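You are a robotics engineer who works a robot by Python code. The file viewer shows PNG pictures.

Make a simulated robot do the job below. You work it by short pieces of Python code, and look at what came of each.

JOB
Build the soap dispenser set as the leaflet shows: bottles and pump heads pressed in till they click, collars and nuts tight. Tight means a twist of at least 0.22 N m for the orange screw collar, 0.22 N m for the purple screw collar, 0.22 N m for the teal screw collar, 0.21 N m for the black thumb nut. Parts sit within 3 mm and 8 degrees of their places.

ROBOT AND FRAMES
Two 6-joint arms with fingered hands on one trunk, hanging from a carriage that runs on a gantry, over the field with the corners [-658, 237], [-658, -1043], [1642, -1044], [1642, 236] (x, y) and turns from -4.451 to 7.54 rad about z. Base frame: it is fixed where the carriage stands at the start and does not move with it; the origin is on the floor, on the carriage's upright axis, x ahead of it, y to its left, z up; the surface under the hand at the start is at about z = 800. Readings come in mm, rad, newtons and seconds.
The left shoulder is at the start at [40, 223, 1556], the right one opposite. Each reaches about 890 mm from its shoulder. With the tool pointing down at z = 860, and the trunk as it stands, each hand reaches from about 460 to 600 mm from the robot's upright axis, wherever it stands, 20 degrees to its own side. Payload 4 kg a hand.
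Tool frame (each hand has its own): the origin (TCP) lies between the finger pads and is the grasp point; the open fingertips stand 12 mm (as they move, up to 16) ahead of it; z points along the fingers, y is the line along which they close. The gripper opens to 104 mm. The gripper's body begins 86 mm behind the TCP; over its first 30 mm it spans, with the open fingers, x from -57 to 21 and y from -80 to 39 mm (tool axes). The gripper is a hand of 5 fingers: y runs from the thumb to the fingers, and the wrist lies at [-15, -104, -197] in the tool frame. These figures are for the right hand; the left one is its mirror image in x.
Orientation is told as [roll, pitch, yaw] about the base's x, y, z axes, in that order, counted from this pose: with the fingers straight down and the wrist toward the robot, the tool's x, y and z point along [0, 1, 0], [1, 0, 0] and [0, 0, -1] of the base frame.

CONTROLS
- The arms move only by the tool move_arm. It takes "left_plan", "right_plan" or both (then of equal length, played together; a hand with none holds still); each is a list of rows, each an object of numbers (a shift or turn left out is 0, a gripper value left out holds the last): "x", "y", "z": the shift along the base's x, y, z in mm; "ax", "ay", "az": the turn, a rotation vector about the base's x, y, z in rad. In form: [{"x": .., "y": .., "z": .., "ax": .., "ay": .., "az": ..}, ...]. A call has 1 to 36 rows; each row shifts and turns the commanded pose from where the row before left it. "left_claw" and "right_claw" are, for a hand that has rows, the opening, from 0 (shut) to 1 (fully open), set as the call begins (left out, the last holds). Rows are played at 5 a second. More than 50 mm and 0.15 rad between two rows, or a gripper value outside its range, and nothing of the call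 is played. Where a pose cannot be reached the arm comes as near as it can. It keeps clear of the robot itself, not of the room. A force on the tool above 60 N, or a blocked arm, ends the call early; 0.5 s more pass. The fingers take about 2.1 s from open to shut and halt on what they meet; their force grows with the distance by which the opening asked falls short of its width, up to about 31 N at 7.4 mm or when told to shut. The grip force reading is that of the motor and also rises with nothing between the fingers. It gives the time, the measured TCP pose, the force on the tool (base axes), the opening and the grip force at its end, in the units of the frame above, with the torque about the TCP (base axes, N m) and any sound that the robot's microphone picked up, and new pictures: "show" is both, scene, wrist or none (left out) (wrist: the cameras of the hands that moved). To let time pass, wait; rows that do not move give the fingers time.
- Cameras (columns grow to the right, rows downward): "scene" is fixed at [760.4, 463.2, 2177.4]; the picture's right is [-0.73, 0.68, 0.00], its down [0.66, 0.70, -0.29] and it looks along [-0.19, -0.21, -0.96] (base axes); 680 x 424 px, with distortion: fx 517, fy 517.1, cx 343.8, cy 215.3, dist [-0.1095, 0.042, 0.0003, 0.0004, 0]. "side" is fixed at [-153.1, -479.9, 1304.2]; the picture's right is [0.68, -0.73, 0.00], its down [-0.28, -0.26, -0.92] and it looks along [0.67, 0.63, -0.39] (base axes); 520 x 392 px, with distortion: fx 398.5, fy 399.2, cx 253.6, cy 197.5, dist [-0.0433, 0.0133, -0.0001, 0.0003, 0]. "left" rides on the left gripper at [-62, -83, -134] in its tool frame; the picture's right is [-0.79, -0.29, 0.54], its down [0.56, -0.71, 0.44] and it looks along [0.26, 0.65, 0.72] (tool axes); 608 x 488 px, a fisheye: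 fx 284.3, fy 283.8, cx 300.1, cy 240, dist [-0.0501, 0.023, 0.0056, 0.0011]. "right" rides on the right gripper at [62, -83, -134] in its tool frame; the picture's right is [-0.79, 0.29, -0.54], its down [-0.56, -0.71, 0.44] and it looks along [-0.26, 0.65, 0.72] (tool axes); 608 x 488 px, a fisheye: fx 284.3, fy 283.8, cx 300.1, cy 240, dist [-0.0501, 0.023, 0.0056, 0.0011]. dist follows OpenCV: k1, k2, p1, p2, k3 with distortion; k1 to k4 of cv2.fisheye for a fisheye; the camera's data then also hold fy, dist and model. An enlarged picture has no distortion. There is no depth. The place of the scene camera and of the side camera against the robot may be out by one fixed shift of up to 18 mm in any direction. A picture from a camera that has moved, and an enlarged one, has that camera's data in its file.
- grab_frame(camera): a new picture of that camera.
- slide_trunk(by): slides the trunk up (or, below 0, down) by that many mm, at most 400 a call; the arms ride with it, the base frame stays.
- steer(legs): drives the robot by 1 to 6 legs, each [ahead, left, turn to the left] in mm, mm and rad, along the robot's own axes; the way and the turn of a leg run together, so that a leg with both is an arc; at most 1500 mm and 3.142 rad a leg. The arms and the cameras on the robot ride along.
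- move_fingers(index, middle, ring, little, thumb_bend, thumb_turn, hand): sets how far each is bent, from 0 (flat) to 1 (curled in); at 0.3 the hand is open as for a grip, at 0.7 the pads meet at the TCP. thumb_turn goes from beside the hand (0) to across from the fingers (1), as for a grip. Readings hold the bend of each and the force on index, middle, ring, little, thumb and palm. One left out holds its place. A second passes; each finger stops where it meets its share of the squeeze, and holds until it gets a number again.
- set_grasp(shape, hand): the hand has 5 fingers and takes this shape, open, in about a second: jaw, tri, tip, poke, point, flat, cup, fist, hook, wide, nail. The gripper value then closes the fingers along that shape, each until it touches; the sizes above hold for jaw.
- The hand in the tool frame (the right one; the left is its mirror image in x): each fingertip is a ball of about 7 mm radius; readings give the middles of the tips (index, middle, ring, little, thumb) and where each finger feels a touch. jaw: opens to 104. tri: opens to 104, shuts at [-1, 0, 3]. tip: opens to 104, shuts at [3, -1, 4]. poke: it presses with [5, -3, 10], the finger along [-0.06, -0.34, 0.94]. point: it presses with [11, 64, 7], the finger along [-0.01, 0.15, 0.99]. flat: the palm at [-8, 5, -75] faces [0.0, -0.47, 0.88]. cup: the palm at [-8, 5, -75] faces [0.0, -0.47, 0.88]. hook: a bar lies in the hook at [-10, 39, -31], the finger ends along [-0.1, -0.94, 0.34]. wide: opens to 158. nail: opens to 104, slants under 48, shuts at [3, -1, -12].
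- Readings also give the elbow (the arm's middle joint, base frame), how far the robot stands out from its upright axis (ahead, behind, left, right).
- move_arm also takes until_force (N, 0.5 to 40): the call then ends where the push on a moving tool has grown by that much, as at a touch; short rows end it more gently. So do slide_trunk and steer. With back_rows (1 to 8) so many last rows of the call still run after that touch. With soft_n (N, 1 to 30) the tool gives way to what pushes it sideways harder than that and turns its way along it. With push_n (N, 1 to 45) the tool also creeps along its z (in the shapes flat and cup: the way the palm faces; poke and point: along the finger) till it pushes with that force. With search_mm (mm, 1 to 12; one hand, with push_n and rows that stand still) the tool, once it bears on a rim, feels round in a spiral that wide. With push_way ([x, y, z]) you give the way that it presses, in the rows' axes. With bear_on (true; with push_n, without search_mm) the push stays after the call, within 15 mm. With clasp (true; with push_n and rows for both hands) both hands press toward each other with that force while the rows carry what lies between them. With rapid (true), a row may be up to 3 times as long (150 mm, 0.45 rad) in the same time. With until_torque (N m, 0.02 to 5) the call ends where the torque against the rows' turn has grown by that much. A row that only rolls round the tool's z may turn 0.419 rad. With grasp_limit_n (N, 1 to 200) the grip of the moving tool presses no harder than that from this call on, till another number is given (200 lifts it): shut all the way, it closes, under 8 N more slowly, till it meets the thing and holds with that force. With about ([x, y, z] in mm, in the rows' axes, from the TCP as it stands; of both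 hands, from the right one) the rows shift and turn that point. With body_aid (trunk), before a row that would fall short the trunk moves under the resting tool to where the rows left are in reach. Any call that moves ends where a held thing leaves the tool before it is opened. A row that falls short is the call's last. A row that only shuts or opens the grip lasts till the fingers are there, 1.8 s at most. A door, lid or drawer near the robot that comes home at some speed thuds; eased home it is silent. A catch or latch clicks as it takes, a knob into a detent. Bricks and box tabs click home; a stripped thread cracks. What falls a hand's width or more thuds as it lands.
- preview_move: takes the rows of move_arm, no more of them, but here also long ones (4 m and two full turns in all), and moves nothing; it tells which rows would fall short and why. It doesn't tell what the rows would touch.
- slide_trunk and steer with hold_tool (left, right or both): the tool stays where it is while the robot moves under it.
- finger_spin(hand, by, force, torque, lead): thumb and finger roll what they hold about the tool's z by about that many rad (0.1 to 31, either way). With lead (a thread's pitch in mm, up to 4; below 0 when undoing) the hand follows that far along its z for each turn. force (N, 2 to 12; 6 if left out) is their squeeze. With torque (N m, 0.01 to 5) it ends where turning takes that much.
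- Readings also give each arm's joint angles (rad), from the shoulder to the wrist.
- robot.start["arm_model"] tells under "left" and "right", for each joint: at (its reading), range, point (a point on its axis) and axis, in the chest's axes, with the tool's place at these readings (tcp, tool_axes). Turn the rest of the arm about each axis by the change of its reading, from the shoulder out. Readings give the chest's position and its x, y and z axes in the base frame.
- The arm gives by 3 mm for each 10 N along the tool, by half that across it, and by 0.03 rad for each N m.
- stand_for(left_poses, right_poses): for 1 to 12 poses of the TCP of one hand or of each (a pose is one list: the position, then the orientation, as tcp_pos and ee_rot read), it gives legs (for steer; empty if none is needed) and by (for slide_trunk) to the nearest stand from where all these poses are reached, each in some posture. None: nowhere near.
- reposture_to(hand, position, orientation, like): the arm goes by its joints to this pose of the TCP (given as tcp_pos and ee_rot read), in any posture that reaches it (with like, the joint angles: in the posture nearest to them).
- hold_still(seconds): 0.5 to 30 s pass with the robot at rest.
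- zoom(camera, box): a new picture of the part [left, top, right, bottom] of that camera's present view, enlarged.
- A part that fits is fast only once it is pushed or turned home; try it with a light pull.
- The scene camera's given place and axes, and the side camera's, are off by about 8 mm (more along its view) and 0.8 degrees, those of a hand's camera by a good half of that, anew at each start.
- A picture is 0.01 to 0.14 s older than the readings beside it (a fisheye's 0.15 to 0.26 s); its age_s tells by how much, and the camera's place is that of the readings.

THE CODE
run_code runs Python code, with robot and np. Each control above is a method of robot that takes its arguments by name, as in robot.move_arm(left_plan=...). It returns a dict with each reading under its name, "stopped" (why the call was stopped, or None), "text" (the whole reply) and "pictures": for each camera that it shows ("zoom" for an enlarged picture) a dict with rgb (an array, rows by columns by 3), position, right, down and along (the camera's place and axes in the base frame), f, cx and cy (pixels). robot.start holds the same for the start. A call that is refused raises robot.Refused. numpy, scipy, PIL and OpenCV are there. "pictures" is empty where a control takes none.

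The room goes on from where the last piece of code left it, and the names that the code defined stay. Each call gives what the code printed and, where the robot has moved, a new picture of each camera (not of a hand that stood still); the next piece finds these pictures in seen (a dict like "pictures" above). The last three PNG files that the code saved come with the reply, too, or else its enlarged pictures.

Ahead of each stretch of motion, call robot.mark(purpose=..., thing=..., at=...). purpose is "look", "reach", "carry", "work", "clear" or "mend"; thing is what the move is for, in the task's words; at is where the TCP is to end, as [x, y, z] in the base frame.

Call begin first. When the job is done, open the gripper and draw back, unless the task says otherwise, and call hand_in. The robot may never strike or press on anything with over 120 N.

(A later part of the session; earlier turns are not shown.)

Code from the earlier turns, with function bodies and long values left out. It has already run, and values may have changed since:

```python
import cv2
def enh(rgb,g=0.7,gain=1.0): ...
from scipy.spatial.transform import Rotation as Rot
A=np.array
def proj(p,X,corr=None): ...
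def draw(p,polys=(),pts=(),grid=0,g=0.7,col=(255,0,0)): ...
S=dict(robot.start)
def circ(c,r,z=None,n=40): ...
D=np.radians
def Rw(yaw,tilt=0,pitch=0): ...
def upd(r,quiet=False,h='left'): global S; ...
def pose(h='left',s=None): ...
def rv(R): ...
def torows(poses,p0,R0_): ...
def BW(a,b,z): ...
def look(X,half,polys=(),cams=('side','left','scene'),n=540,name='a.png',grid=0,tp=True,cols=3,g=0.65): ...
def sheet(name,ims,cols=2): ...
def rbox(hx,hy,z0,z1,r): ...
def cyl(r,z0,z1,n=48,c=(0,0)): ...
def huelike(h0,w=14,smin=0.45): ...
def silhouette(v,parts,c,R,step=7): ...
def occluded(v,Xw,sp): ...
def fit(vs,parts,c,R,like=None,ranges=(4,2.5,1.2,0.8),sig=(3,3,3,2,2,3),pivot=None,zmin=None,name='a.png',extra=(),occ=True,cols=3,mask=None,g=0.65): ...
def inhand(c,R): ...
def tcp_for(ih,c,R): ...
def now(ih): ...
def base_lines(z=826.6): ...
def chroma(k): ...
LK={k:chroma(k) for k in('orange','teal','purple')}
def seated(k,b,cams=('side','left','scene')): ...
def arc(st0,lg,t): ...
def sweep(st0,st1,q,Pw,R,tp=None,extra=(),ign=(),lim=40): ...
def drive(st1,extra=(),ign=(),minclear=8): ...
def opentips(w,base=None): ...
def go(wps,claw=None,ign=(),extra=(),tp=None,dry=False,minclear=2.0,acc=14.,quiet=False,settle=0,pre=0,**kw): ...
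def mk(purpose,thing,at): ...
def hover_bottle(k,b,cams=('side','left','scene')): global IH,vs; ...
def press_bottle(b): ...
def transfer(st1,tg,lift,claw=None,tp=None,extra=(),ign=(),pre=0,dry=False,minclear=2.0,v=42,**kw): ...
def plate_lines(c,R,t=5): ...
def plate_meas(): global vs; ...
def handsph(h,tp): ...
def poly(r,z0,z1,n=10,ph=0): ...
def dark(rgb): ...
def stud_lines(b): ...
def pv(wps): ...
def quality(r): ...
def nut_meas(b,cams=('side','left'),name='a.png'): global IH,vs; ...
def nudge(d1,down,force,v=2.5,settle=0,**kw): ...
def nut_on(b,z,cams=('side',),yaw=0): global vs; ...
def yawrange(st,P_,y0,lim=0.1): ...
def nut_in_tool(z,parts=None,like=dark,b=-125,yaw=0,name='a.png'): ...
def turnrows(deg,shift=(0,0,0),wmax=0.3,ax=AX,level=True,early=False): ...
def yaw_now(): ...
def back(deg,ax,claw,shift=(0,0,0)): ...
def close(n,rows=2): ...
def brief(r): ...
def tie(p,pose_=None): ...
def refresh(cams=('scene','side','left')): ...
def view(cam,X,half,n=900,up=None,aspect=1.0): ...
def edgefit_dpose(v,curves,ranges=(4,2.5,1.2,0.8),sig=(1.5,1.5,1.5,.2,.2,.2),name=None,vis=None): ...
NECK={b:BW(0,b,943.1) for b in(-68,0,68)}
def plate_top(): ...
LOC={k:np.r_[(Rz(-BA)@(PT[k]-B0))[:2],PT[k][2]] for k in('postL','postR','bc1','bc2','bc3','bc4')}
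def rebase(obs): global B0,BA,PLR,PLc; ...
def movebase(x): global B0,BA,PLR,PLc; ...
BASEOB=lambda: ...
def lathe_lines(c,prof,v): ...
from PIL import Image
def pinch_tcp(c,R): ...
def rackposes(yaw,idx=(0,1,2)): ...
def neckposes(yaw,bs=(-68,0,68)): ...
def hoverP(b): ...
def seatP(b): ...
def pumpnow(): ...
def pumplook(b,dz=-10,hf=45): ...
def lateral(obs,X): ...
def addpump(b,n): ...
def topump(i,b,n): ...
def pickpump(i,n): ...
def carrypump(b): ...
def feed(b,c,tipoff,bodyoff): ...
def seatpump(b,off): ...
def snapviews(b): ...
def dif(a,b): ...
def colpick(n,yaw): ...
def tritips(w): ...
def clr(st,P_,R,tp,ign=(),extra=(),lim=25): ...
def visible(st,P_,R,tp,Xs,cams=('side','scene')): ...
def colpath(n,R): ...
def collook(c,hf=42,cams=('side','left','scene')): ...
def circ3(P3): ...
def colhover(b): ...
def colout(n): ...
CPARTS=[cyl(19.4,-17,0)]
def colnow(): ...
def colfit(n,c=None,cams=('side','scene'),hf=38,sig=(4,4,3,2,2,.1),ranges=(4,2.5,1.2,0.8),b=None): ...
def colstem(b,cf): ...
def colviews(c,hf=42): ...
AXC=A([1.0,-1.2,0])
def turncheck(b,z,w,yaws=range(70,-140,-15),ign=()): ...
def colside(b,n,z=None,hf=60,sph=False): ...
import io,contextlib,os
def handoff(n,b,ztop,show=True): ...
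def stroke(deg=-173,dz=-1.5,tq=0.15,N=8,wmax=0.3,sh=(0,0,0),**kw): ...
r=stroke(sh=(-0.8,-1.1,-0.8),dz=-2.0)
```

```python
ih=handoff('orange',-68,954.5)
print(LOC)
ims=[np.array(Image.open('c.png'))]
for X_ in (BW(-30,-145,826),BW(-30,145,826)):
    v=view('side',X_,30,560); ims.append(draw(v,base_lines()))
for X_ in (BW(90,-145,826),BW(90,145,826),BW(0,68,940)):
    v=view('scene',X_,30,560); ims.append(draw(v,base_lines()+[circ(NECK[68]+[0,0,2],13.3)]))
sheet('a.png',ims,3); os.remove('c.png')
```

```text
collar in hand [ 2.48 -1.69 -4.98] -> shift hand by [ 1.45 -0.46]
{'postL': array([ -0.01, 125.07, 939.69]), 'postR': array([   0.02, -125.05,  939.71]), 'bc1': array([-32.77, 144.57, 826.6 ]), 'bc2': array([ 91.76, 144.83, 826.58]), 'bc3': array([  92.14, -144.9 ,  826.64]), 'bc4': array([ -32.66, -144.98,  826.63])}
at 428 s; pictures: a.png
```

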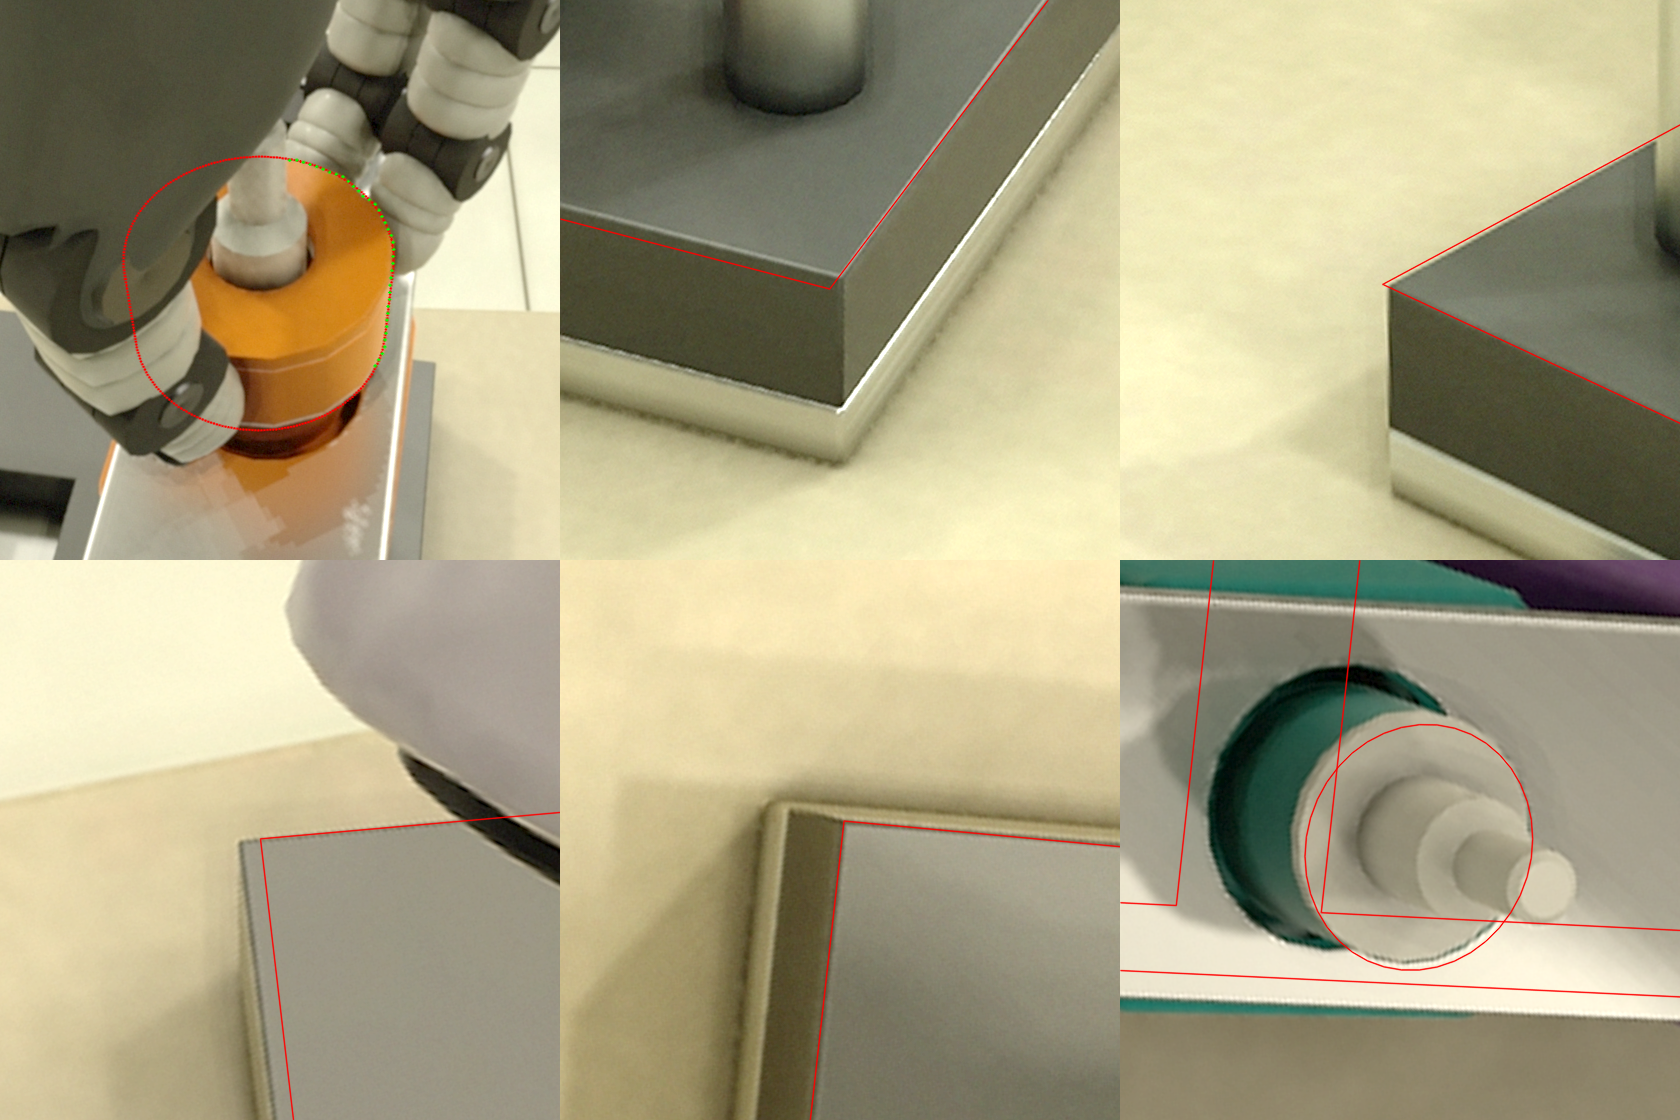

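```python
r=back(173,AXC,0.43,shift=(1.0,0,1.5)); brief(r); print(r['left_tcp_pos'])
refresh()
def basefit(show=True):
    """outline of the base's top face in both fixed cameras"""
    P4=[LOC[k] for k in ('bc1','bc2','bc3','bc4')]; vsb=[]
    for k in range(4):
        X_=BW(*P4[k]); 
        for cam in ('side','scene'): vsb.append((view(cam,X_,28,400),k))
    ims=[draw(v,base_lines(),grid=50) for v,k in vsb]
    if show: sheet('a.png',ims,4)
    return vsb
vsb=basefit()
```

```text
t 432.3 yaw 47.3 z 951.7 toolF [ 0.42  0.16 -0.3 ] Mz 0.04 w 45.5 [0.1, 0.1, 0.1, 0.1, 0.0, 0.0] |  []
[511.6, -218.8, 951.7]
at 432 s; pictures: scene, left, side, a.png
```

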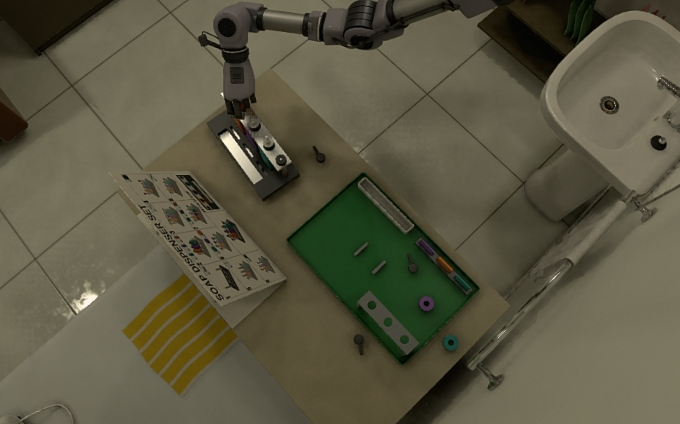

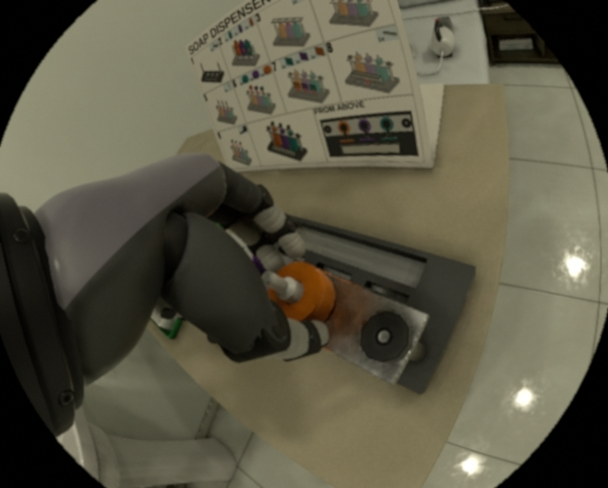

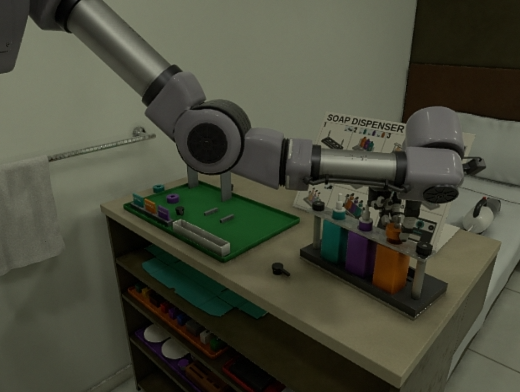

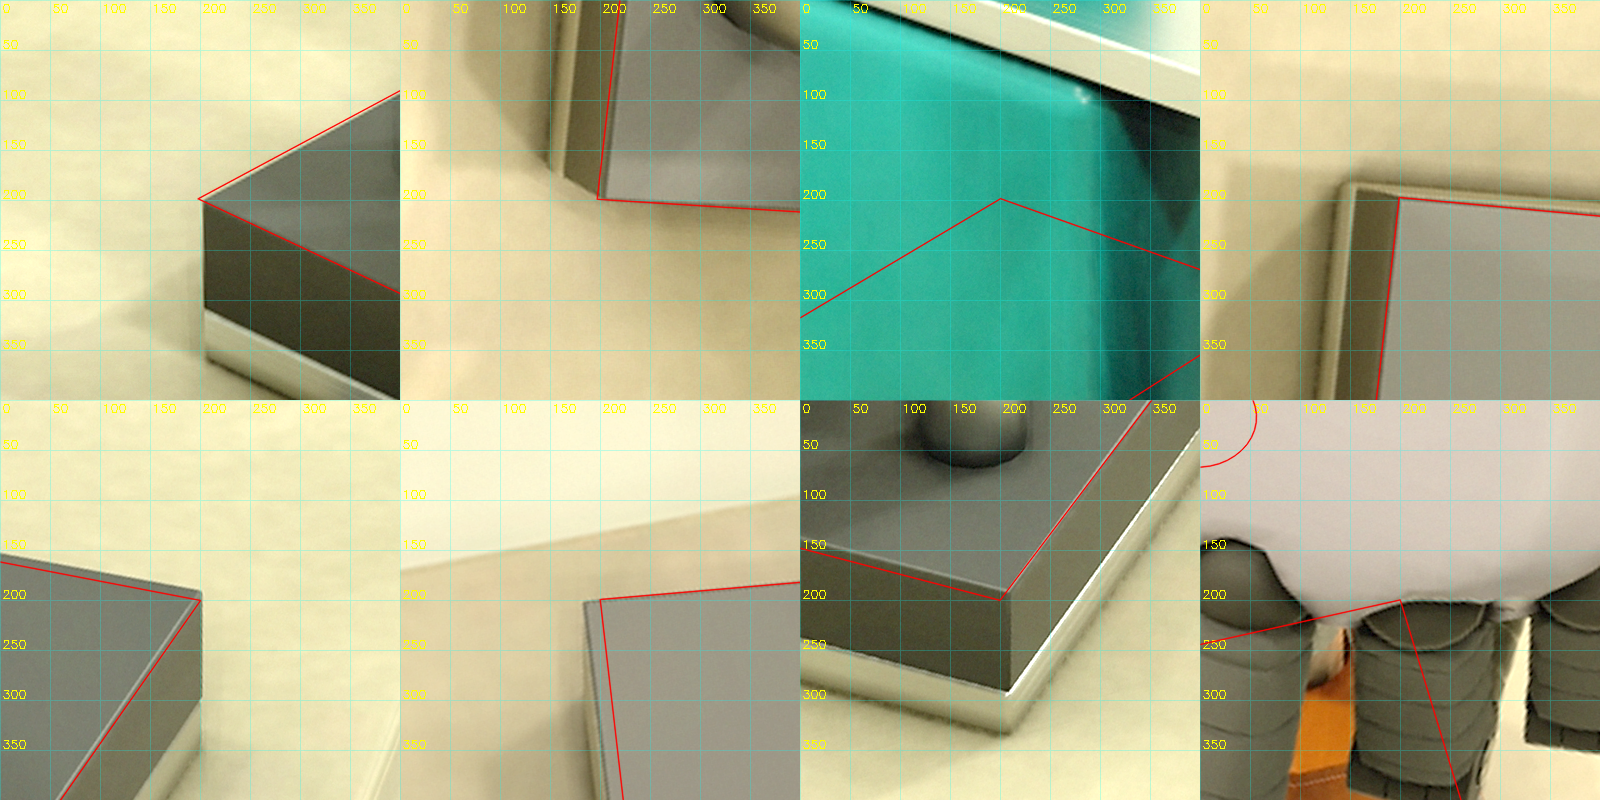

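```python
K=('bc1','bc2','bc3','bc4')
obs=[(vsb[0][0],'bc1',A([203,202.])),(vsb[1][0],'bc1',A([203,199.])),(vsb[3][0],'bc2',A([199,197.])),(vsb[4][0],'bc3',A([202,191.])),(vsb[5][0],'bc3',A([183,202.])),(vsb[6][0],'bc4',A([210,190.]))]
rebase(obs)
def _g(v): 
    g=cv2.cvtColor(enh(v['rgb'],0.6),cv2.COLOR_RGB2GRAY).astype(np.float32); return cv2.GaussianBlur(g,(0,0),1.5)
REFP=[]
for i in (0,1,3,4,5,6):
    v,k=vsb[i]; u=proj(v,BW(*LOC[K[k]])); u0=np.round(u).astype(int)
    REFP.append((v['cam'],K[k],_g(v)[u0[1]-70:u0[1]+70,u0[0]-70:u0[0]+70].copy(),u-u0+70))
def trackbase(apply=True):
    obs=[]
    for cam,k,T,o in REFP:
        v=view(cam,BW(*LOC[k]),28,400); m=cv2.matchTemplate(_g(v),T,cv2.TM_CCOEFF_NORMED); _,sc,_,l=cv2.minMaxLoc(m)
        if sc>0.95: obs.append((v,k,A(l,float)+o))
    e=[np.round((u-proj(v,BW(*LOC[k])))*v['mmpp'],1).tolist() for v,k,u in obs]; print('   base corners off',[(v['cam'],k) for v,k,u in obs],e)
    if apply and len({k for v,k,u in obs})>=2 and len(obs)>=3 and np.abs(e).max()>0.35: rebase(obs)
trackbase(False)
cf=colside(-68,'orange',z=954,hf=60); ih=handoff('orange',-68,cf[2])
```

```text
residuals [ 0.08 -0.21  0.1  -0.08 -0.2   0.14  0.15 -0.01  0.02  0.13  0.02  0.22]
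base moved by [ 1.21 -0.51  0.  ] 0.4242152638634951
now [ 516.2  -153.8   919.14] -6.39551154777478 since the start [10.58  1.77  0.  ] -3.148062147994346
   base corners off [('side', 'bc1'), ('scene', 'bc1'), ('scene', 'bc2'), ('side', 'bc3'), ('scene', 'bc3'), ('side', 'bc4')] [[0.0, -0.0], [0.0, -0.0], [0.0, -0.1], [0.1, 0.1], [0.1, 0.1], [0.1, -0.1]]
    side 56 pts, median |e| 0.08 mean 0.00
   fit [ 508.61 -221.26  954.3 ] rpy [-0.03  0.03  0.  ] change [-0.01  0.1   0.3  -0.03  0.03  0.  ]
collar top z 954.3 off [-0.01  0.11] hand off [ 1.44  2.26 -2.59]
   collar in hand [ 0.31 -2.63 -2.6 ] -> shift hand by [-0.46 -1.53]
at 432 s; pictures: a.png, c.png
```

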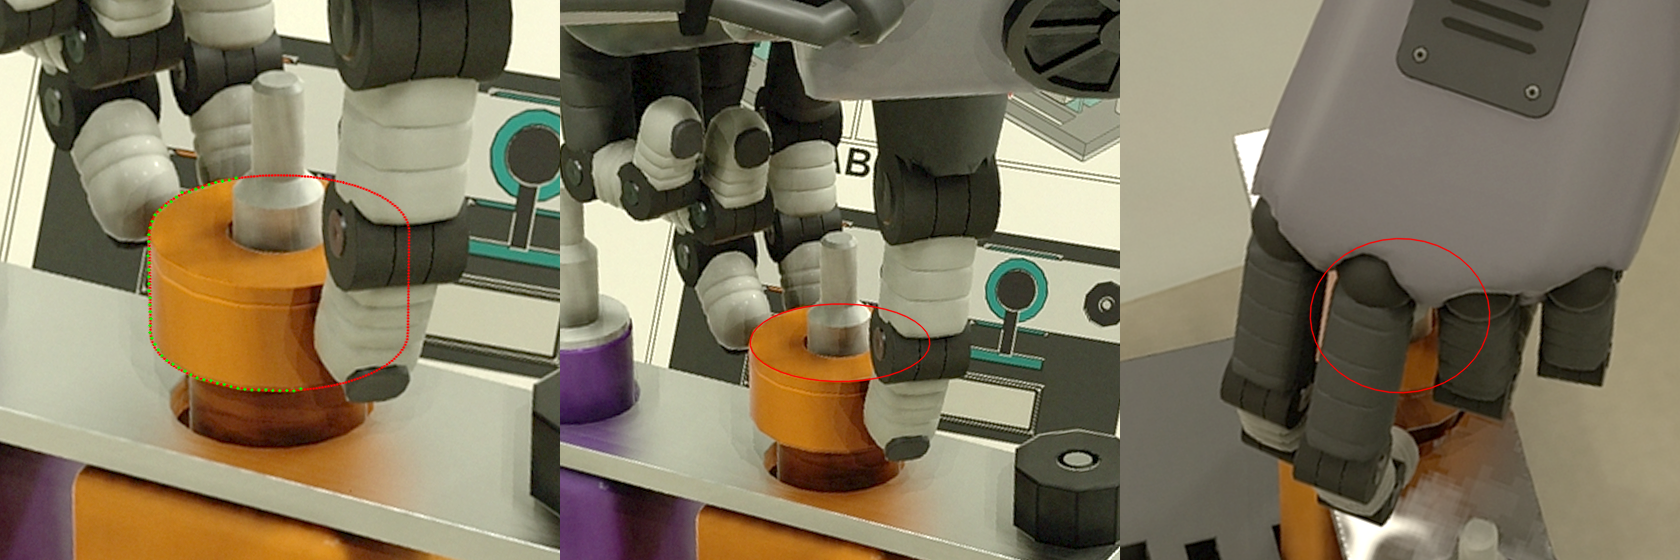

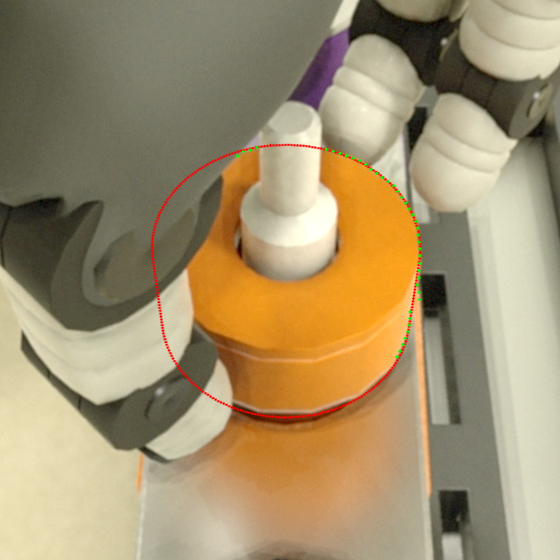

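```python
def softstroke(deg=-173,tq=0.15,N=8,wmax=0.2,sh=(0,0,0),soft=1.0,**kw):
    pre=[dict(x=float(sh[0]),y=float(sh[1]),z=float(sh[2]))] if np.linalg.norm(sh)>0.2 else []
    r=upd(robot.move_arm(left_plan=pre+[{}],left_claw=0.0,grasp_limit_n=N),quiet=True); print('   closed',r['time_s'],r['left_force'],r['left_finger forces'],[l for l in r['text'].splitlines() if 'heard' in l])
    rows=[dict(az=x['az']) for x in turnrows(deg,wmax=wmax,ax=AXC)]; ab=pose()[1]@AXC
    r=upd(robot.move_arm(left_plan=rows,about=[float(ab[0]),float(ab[1]),0.0],soft_n=soft,until_torque=tq,**kw),quiet=True); brief(r)
    print('    ',r['left_tcp_pos'],np.round(np.degrees(r['left_ee_rot']),1),r['left_force'],r['left_moment'],A(S['left_fingertips'])[[0,1,4]].tolist()); return r
AXC=A([0.8,-1.3,0])
try:
    r=softstroke(sh=(-0.3,-0.9,-0.5)); print([l for l in r['text'].splitlines() if not l.startswith(('left_','right_','chest','time','trunk','robot x','stands'))])
except robot.Refused as e: print('refused',e)
cf=colside(-68,'orange',z=953,hf=60); ih=handoff('orange',-68,cf[2]); trackbase()
```

```text
closed 433.2 [0.4, 0.0, 0.5] [0.1, 1.0, 0.0, 0.0, 0.8, 0.0] []
t 437.1 yaw -125.8 z 950.7 toolF [ 0.75 -1.03 -0.37] Mz 0.05 w 30.5 [2.7, 2.1, 0.1, 0.0, 5.5, 0.0] |  []
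     [507.9, -221.0, 950.7] [   1.5    0.4 -125.8] [1.2, 0.4, 0.4] [0.0, 0.03, 0.05] [[-6.8, 20.6, 3.8], [10.7, 20.7, 3.5], [-0.2, -26.1, 3.6]]
["left joints allow a turn about the tool's z of: [0.349, -3.491]"]
    side 53 pts, median |e| 0.09 mean 0.01
   fit [ 508.74 -221.73  953.25] rpy [-0.06  0.04  0.  ] change [ 0.11 -0.37  0.25 -0.06  0.04  0.  ]
collar top z 953.2 off [ 0.12 -0.36] hand off [ 0.57  1.32 -2.52]
   collar in hand [ 0.05 -1.84 -2.54] -> shift hand by [-0.36  0.9 ]
   base corners off [('side', 'bc1'), ('scene', 'bc1'), ('scene', 'bc2'), ('side', 'bc3'), ('scene', 'bc3'), ('side', 'bc4')] [[0.0, -0.0], [0.0, -0.2], [0.0, 0.1], [0.1, 0.1], [0.1, 0.1], [-0.0, 0.0]]
at 437 s; pictures: scene, left, side, a.png, c.png
```

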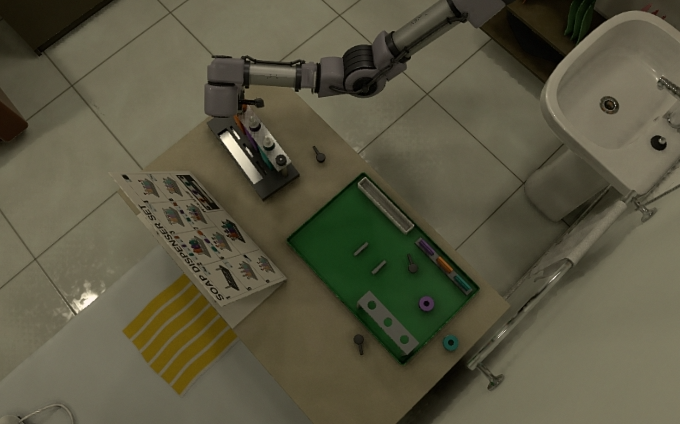

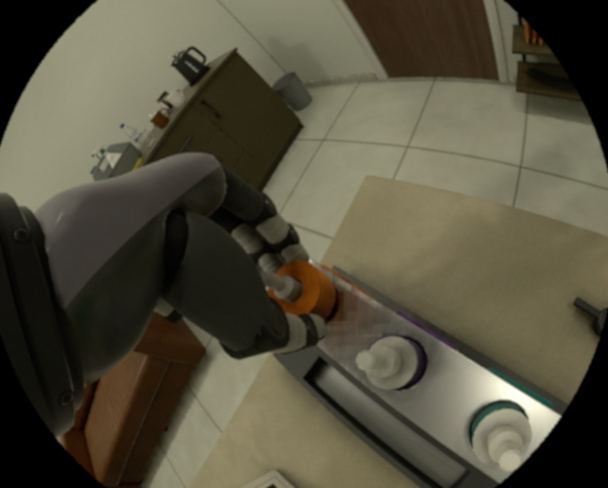

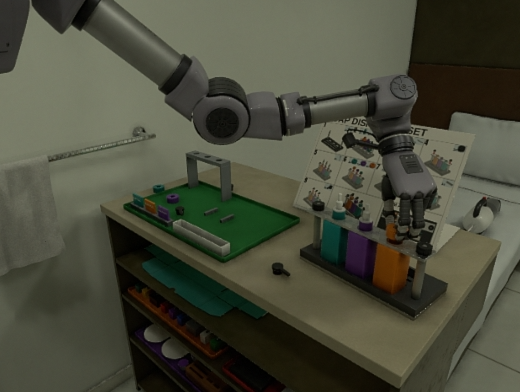

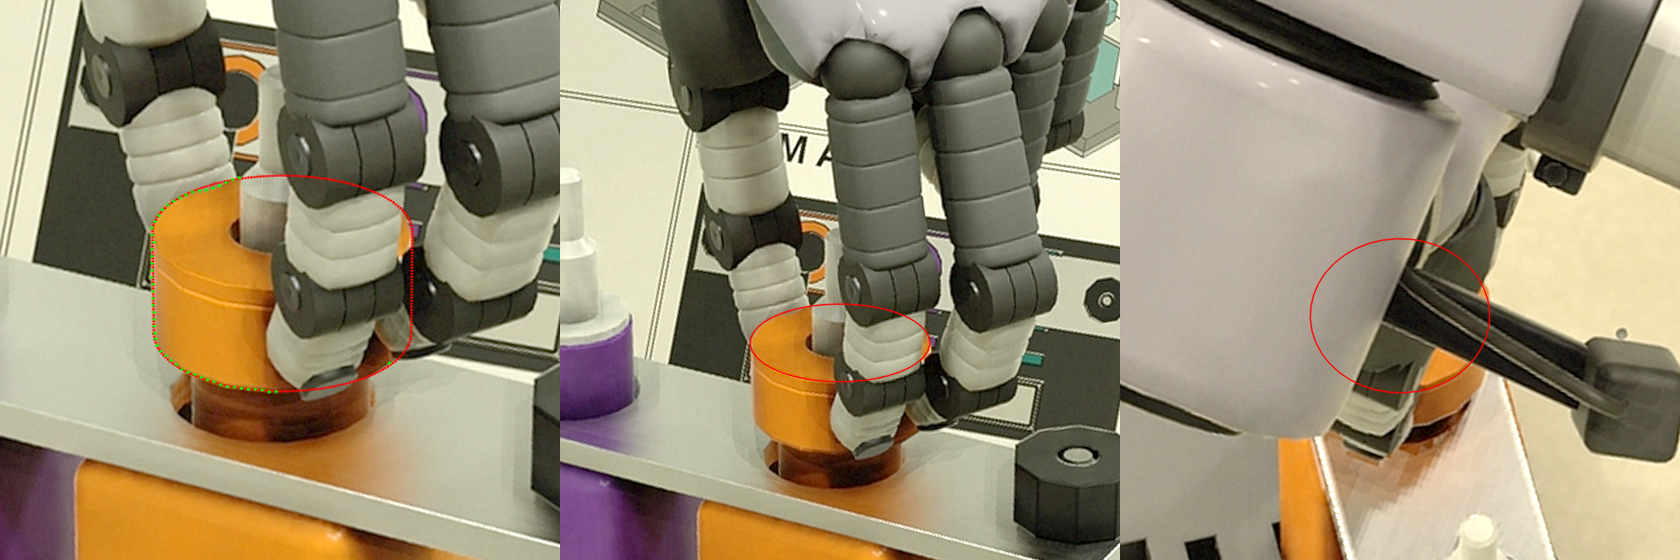

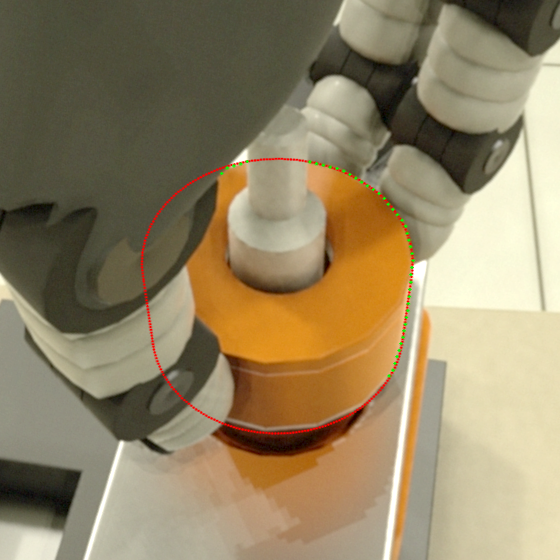

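```python
def heard(r): return [l for l in r['text'].splitlines() if 'heard' in l]
def back2(yaw1,z=None,claw=0.43,sh=(0,0),wmax=0.38):
    p0,R_=pose(); y0=yaw_now(); th=D(yaw1-y0); n=max(2,int(np.ceil(abs(th)/wmax))+1)
    w=np.ones(n); w[0]=w[-1]=0.5; cum=np.cumsum(w)/w.sum()
    tilt=rv(R_@Rw(y0).T); ax0=p0+R_@AXC; dz=0 if z is None else z-p0[2]; ps=[]
    for t in cum:
        R=Rot.from_rotvec(tilt*(1-t)).as_matrix()@Rw(y0+(yaw1-y0)*t); ps.append((ax0+t*A([sh[0],sh[1],dz])-R@AXC,R))
    rows=torows(ps,p0,R_)
    for x in rows:   # a row that also levels is not a pure roll: keep such rows within the plain limit
        pass
    tl=np.linalg.norm(tilt)
    try: r=robot.move_arm(left_plan=[{}]+rows,left_claw=claw)
    except robot.Refused as e:
        print('   refused',str(e)[:120]); raise
    upd(r,quiet=True); brief(r); print('    ',r['left_tcp_pos'],np.round(np.degrees(r['left_ee_rot']),1)); return r
def ztop_of(b,n,z):
    with contextlib.redirect_stdout(io.StringIO()): cf=colside(b,n,z=z,hf=60)
    print('   collar top %.1f'%cf[2],'off',cf[:2]-NECK[b][:2]); return cf[2]
def cycle(b,n,zt,y1=47,deg=-173,**kw):
    back2(y1,z=zt-2.5)
    zt=ztop_of(b,n,zt); ih=handoff(n,b,zt,show=False)
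    sh=0.6*(pose()[1]@(ih-A([0.3,-1.8,0]))); sh[2]=0
    assert np.linalg.norm(sh)<2.5,sh
    r=softstroke(deg=deg,sh=sh,**kw); return r,zt-2.6*abs(yaw_now()-y1)/360
zt=953.2
for k in range(2):
    r,zt=cycle(-68,'orange',zt)
    if r['stopped']: break
zt=ztop_of(-68,'orange',zt); trackbase()
```

```text
t 440.6 yaw 47.2 z 950.7 toolF [-0.5   0.19 -0.1 ] Mz -0.02 w 45.4 [0.0, 0.1, 0.1, 0.0, 0.0, 0.0] |  []
     [509.3, -220.9, 950.7] [-0.2 -0.2 47.2]
   collar top 952.9 off [-0.04  0.18]
   collar in hand [-0.21 -2.32 -2.23] -> shift hand by [ 0.04 -1.43]
   closed 441.9 [0.0, 0.1, 0.5] [2.9, 3.3, 0.0, 0.0, 6.3, 0.0] []
t 445.8 yaw -125.9 z 951.1 toolF [ 0.1  -0.56 -0.3 ] Mz 0.01 w 29.0 [3.3, 4.1, 0.1, 0.0, 7.6, 0.0] |  []
     [506.8, -221.3, 951.1] [   1.2    0.1 -125.9] [0.4, 0.4, 0.3] [0.0, -0.04, 0.01] [[-7.1, 22.8, 3.5], [9.6, 21.6, 4.6], [-0.9, -23.8, 2.5]]
t 449.2 yaw 47.3 z 949.4 toolF [-0.65  0.33  0.4 ] Mz 0.05 w 43.0 [0.0, 0.1, 0.1, 0.1, 0.1, 0.0] |  []
     [509.6, -218.4, 949.4] [-0.3  0.1 47.3]
   collar top 951.5 off [ 0.06 -0.03]
   collar in hand [-0.72 -2.41 -2.1 ] -> shift hand by [ 0.36 -1.84]
   closed 450.6 [0.0, 0.1, 0.6] [5.2, 3.1, 0.0, 0.1, 8.3, 0.0] []
t 454.4 yaw -125.8 z 949.6 toolF [-1.52 -1.61 -0.32] Mz 0.04 w 28.4 [3.9, 2.9, 0.0, 0.1, 8.7, 0.0] |  []
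     [507.1, -221.6, 949.6] [   1.3    0.5 -125.8] [-0.3, 2.2, 0.3] [0.02, 0.03, 0.04] [[-7.1, 20.7, 4.8], [10.0, 22.2, 4.5], [0.3, -23.2, 3.3]]
   collar top 950.6 off [ 0.06 -1.14]
   base corners off [('side', 'bc1'), ('scene', 'bc1'), ('scene', 'bc2'), ('side', 'bc3'), ('scene', 'bc3'), ('side', 'bc4')] [[0.0, -0.0], [0.0, -0.2], [0.0, 0.1], [0.1, 0.1], [0.1, 0.1], [0.1, 0.0]]
at 454 s; pictures: scene, side, a.png
```

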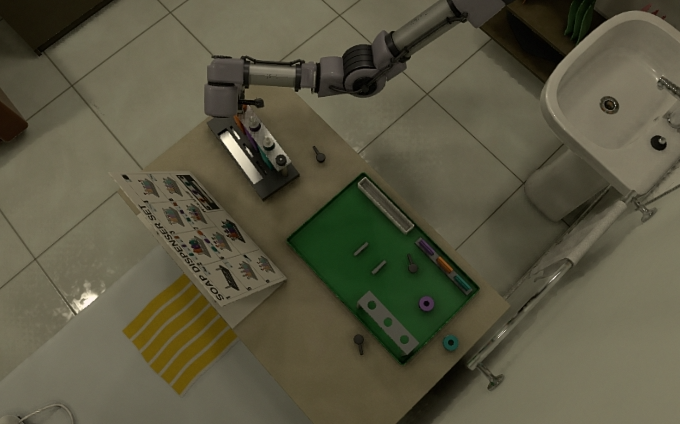

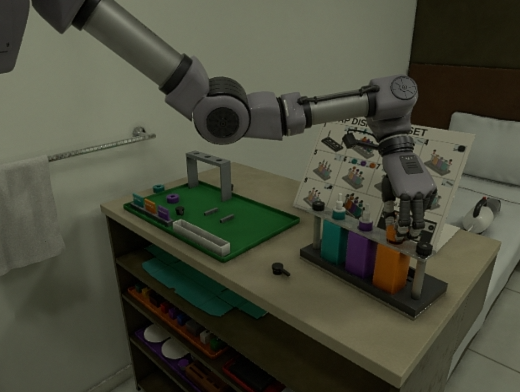

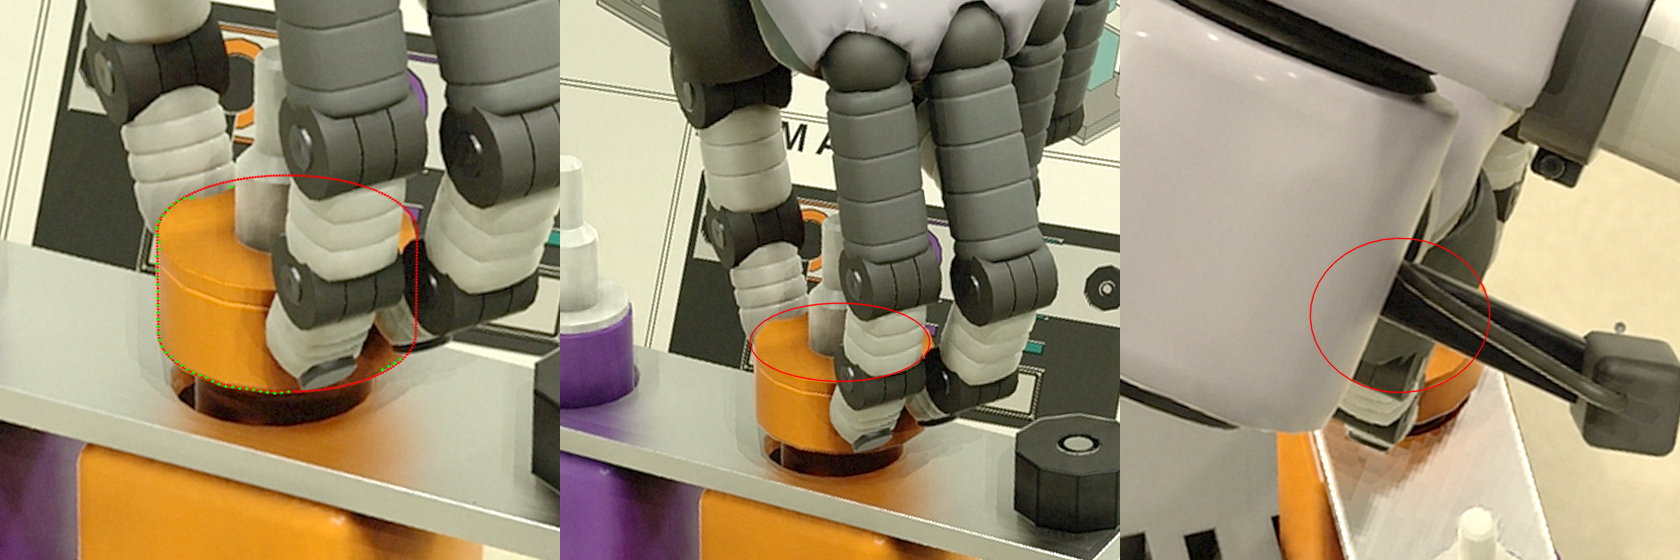

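```python
def cycle(b,n,zt,y1=47,deg=-173,**kw):
    back2(y1,z=zt-3.3)
    zt=ztop_of(b,n,zt); ih=handoff(n,b,zt,show=False)
    sh=0.6*(pose()[1]@(ih-A([0.0,-2.0,0]))); sh[2]=0
    assert np.linalg.norm(sh)<2.5,sh
    r=softstroke(deg=deg,sh=sh,**kw); return r,zt-2.9*abs(yaw_now()-y1)/360
zt=950.1
for k in range(2):
    r,zt=cycle(-68,'orange',zt,tq=0.12)
    if r['stopped']: break
zt=ztop_of(-68,'orange',zt); trackbase()
```

```text
t 457.9 yaw 46.9 z 946.2 toolF [-0.74  0.97 -0.19] Mz -0.04 w 44.0 [0.0, 0.0, 0.1, 0.0, 0.0, 0.1] |  []
     [510.3, -219.7, 946.2] [-0.5  0.  46.9]
   collar top 950.1 off [ 0.05 -0.08]
   collar in hand [-0.58 -2.92 -3.87] -> shift hand by [-0.12 -2.11]
   closed 459.1 [0.2, -1.2, -0.2] [4.5, 3.6, 0.0, 0.0, 7.9, 0.1] []
t 462.9 yaw -126.4 z 945.5 toolF [ 0.82 -1.73  0.73] Mz 0.04 w 29.8 [3.1, 3.7, 0.1, 0.0, 8.2, 0.1] |  []
     [507.1, -220.7, 945.5] [   1.4    0.2 -126.4] [1.7, 0.9, -0.7] [-0.02, -0.02, 0.04] [[-6.7, 21.2, 3.8], [9.3, 21.0, 3.9], [1.1, -24.3, 3.3]]
t 466.4 yaw 47.5 z 946.2 toolF [ 0.03  0.78 -0.5 ] Mz 0.0 w 43.8 [0.0, 0.0, 0.1, 0.1, 0.1, 0.1] |  []
     [510.1, -218.6, 946.2] [-0.2  0.1 47.5]
   collar top 949.1 off [ 0.03 -0.98]
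   collar in hand [-1.58 -2.7  -2.91] -> shift hand by [ 0.8  -2.63]
   closed 467.8 [0.0, -0.1, 0.6] [3.8, 3.3, 0.1, 0.0, 6.8, 0.0] []
t 471.0 yaw -73.6 z 946.3 toolF [ 0.52 -1.41  0.13] Mz 0.08 w 30.8 [3.6, 3.7, 0.1, 0.0, 7.8, 0.0] | stopped in row 13 (left hand): the torque grew by the amount asked; th []
     [507.9, -220.9, 946.3] [  1.1   0.7 -73.6] [0.1, 1.5, -0.1] [-0.02, -0.01, 0.08] [[-6.3, 22.4, 4.0], [10.3, 20.4, 3.7], [0.3, -24.3, 2.1]]
   collar top 947.3 off [ 0.08 -0.46]
   base corners off [('side', 'bc1'), ('scene', 'bc2'), ('side', 'bc3'), ('scene', 'bc3'), ('side', 'bc4')] [[0.2, -0.0], [0.3, 0.1], [0.2, 0.3], [0.4, -0.2], [0.1, 0.2]]
residuals [-0.03  0.07  0.02 -0.03 -0.03 -0.11 -0.05 -0.09 -0.07  0.08]
base moved by [-0.21 -0.2   0.  ] -0.06665255325223801
now [ 515.99 -153.99  919.14] -6.462164101027018 since the start [10.37  1.58  0.  ] -3.214714701246584
at 471 s; pictures: scene, left, side, a.png
```

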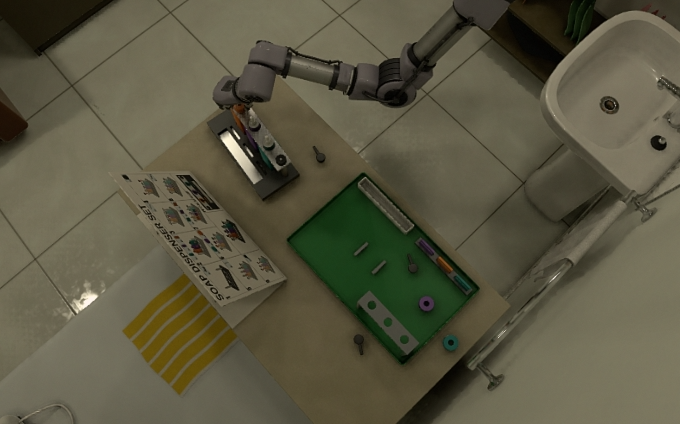

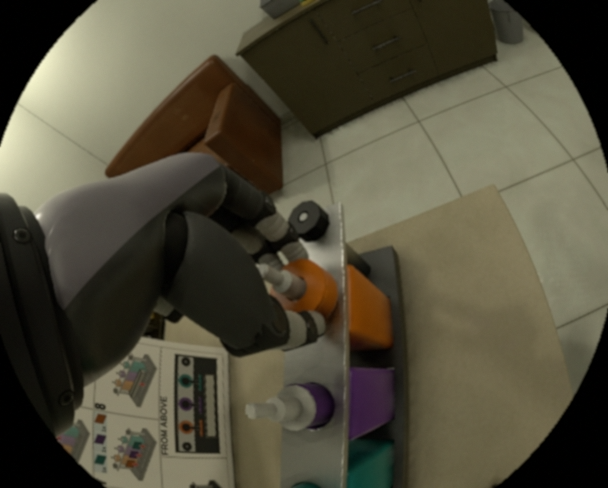

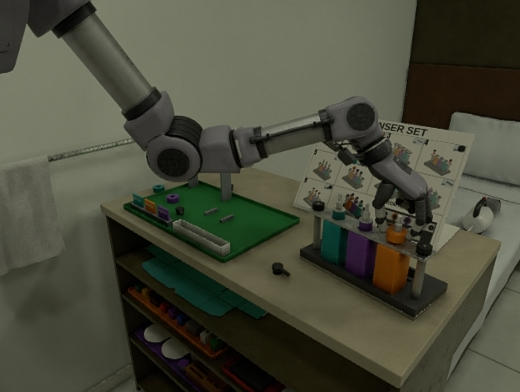

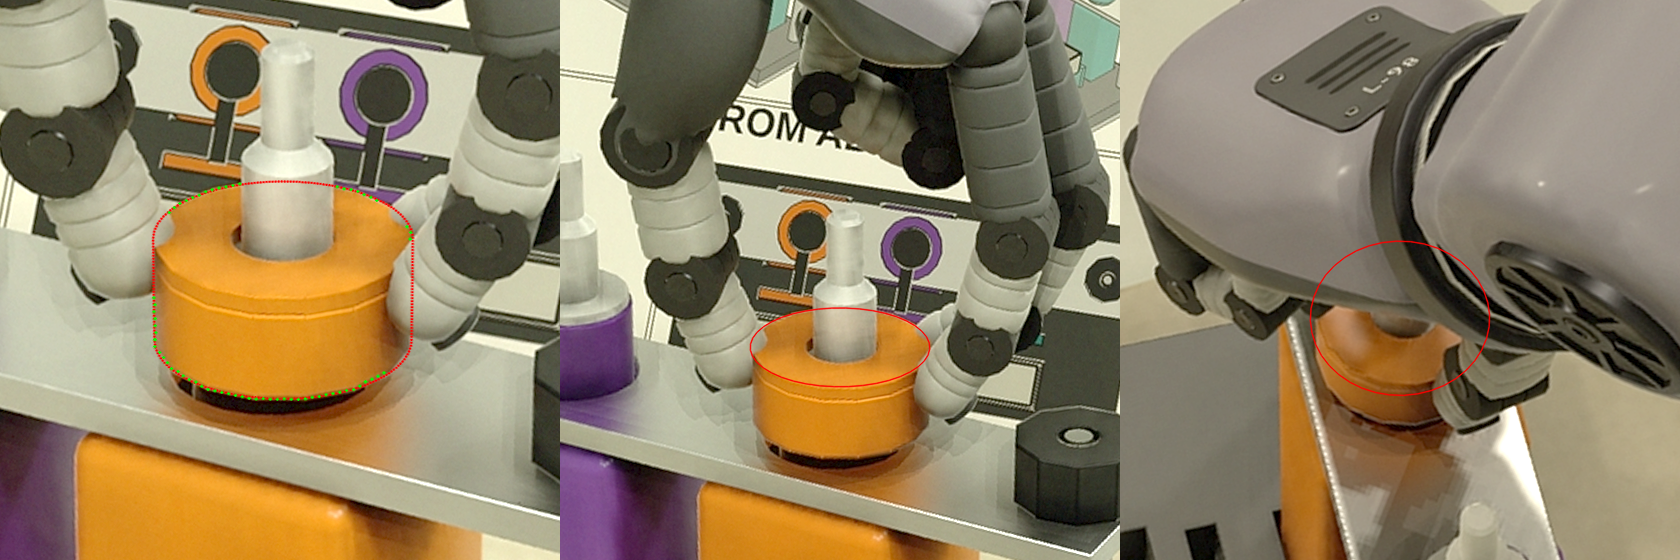

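```python
def firm(N=18):
    r=upd(robot.move_arm(left_plan=[{},{}],left_claw=0.0,grasp_limit_n=N),quiet=True); brief(r); print('    ',r['left_tcp_pos'],r.get('left_mean force'),A(S['left_fingertips'])[[0,1,4]].tolist()); return r
def tighten(deg,grow,wmax=0.06,ax=None,dz=-0.3):
    r=upd(robot.move_arm(left_plan=turnrows(deg,shift=(0,0,dz),wmax=wmax,ax=AXC if ax is None else ax),until_torque=grow),quiet=True); brief(r); print('    ',r['left_tcp_pos'],r['left_force'],r['left_moment'],A(S['left_fingertips'])[[0,1,4]].tolist()); return r
r=firm(18); m0=r['left_moment'][2]
r=tighten(-40,0.21,ax=A([0,-1.3,0]))
r=upd(robot.hold_still(seconds=0.5),quiet=True); brief(r); print(r['left_moment'],r['left_force'])
zt=ztop_of(-68,'orange',947.3); trackbase()
```

```text
t 471.7 yaw -73.5 z 946.1 toolF [ 0.92 -1.31 -0.87] Mz 0.09 w 29.2 [8.9, 8.1, 0.1, 0.1, 16.7, 0.1] |  []
     [507.8, -220.9, 946.1] [0.55, 1.69, -0.02] [[-6.3, 22.4, 4.0], [9.8, 20.2, 2.6], [-0.2, -23.4, 3.1]]
t 473.3 yaw -82.9 z 946.2 toolF [ 2.4  -2.32  0.27] Mz 0.23 w 28.3 [9.7, 9.4, 0.0, 0.1, 17.9, 0.1] | stopped in row 4 (left hand): the torque grew by the amount asked; the []
     [508.3, -221.1, 946.2] [2.1, 2.6, -0.2] [0.03, -0.04, 0.23] [[-6.3, 22.4, 4.0], [9.8, 20.2, 2.6], [-1.6, -22.4, 2.9]]
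t 473.8 yaw -82.9 z 946.2 toolF [ 1.84 -2.59 -0.04] Mz 0.32 w 28.3 [9.7, 10.5, 0.0, 0.1, 18.0, 0.0] |  []
[0.0, -0.03, 0.32] [1.5, 2.8, 0.1]
   collar top 947.0 off [ 0.01 -0.15]
   base corners off [('side', 'bc1'), ('scene', 'bc2'), ('side', 'bc3'), ('scene', 'bc3'), ('side', 'bc4')] [[0.0, -0.0], [0.4, 0.1], [0.2, 0.6], [1.1, -0.4], [-0.2, 0.6]]
residuals [ 0.01  0.06  0.04  0.03 -0.09 -0.03 -0.12 -0.16 -0.13 -0.01]
base moved by [-0.56 -0.14  0.  ] -0.18788301170020782
now [ 515.43 -154.13  919.14] -6.6500471127272265 since the start [9.81 1.44 0.  ] -3.402597712946792
at 474 s; pictures: scene, left, side, a.png
```

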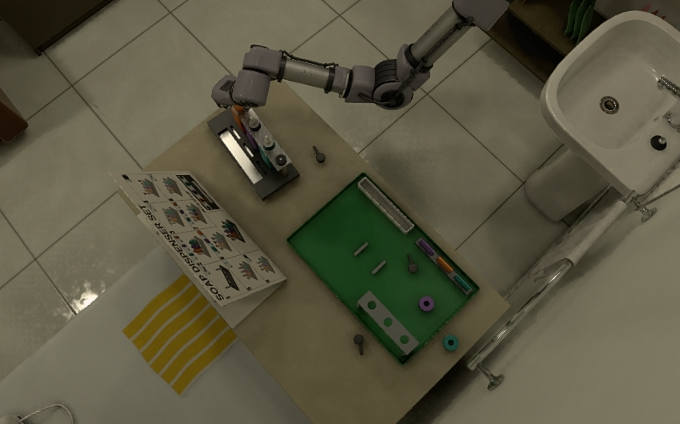

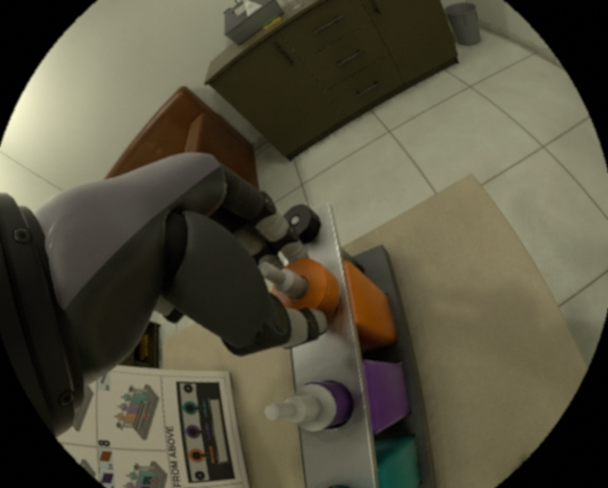

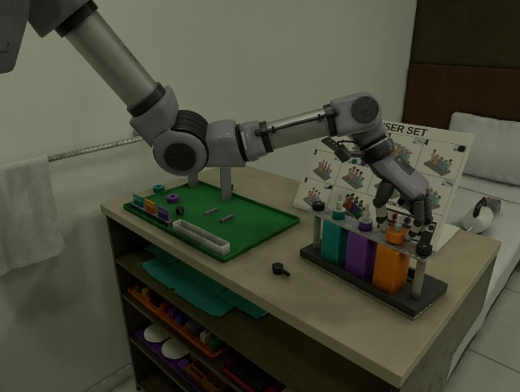

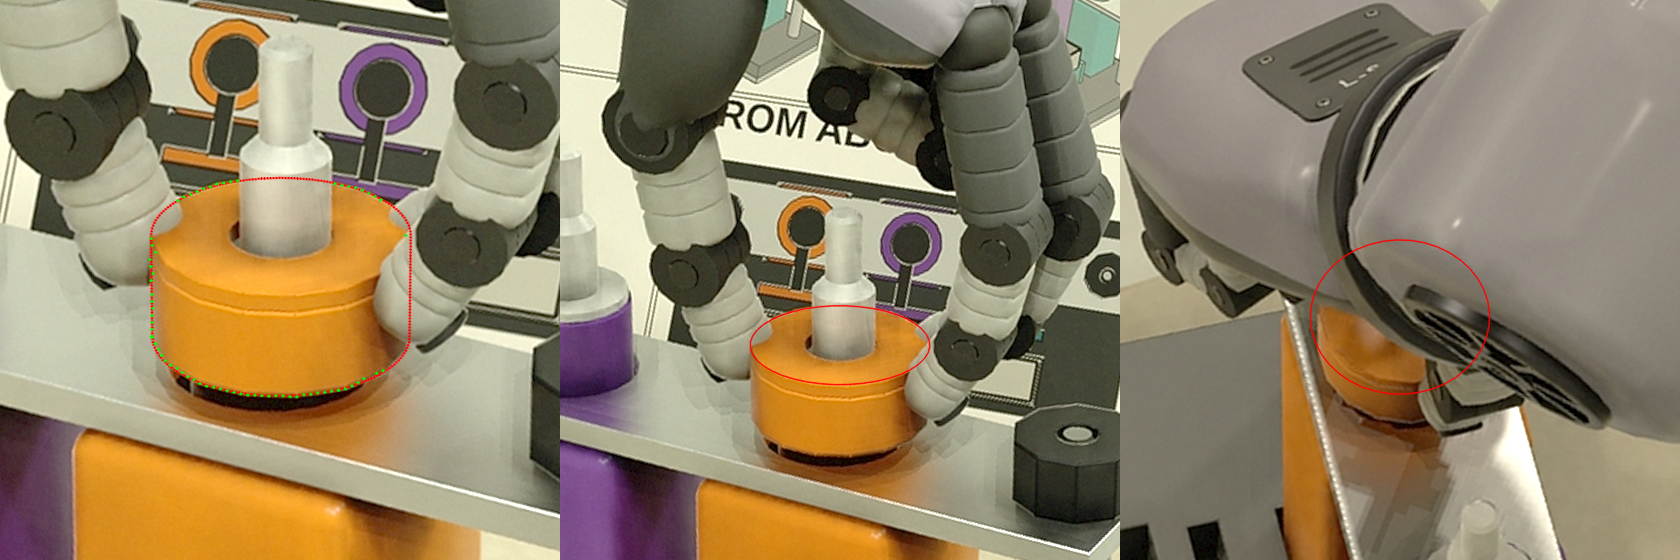

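```python
mk('mend','orange bottle',pose()[0]-[0,0,3])
rows=turnrows(7,shift=(0.6,1.2,0),wmax=0.08,ax=A([0,-1.3,0]))
r=upd(robot.move_arm(left_plan=rows+[{}]*3,left_claw=0.0,grasp_limit_n=10),quiet=True); brief(r); print(r['left_tcp_pos'],r.get('left_mean force'))
def coloff(b,n,z):
    refresh(); c=A([NECK[b][0],NECK[b][1],z]); vs=[view(cam,c-[0,0,8],38,560) for cam in ('side','scene')]
    cf,Rf=fit(vs,CPARTS,c,np.eye(3),like=LK[n],sig=(3,3,.05,.1,.1,.1),pivot=(0,0,-8),ranges=(2.5,1.2,0.8),extra=[circ(c,19.4)]); print('   off',cf-c); return cf-c
e=coloff(-68,'orange',947.1)
```

```text
t 475.2 yaw -76.1 z 947.5 toolF [-0.99  0.27 -0.12] Mz 0.11 w 29.0 [6.2, 5.6, 0.0, 0.0, 9.6, 0.1] |  []
[509.2, -221.0, 947.5] [-0.6, -0.16, -0.03]
    side 76 pts, median |e| 0.14 mean 0.13
    scene 31 pts, median |e| 0.13 mean -0.00
   fit [ 507.84 -221.83  948.19] rpy [-0.01  0.04 -0.  ] change [ 0.28 -0.16  1.09 -0.01  0.04 -0.  ]
   off [ 0.28 -0.16  1.09]
at 475 s; pictures: scene, left, side, a.png
```

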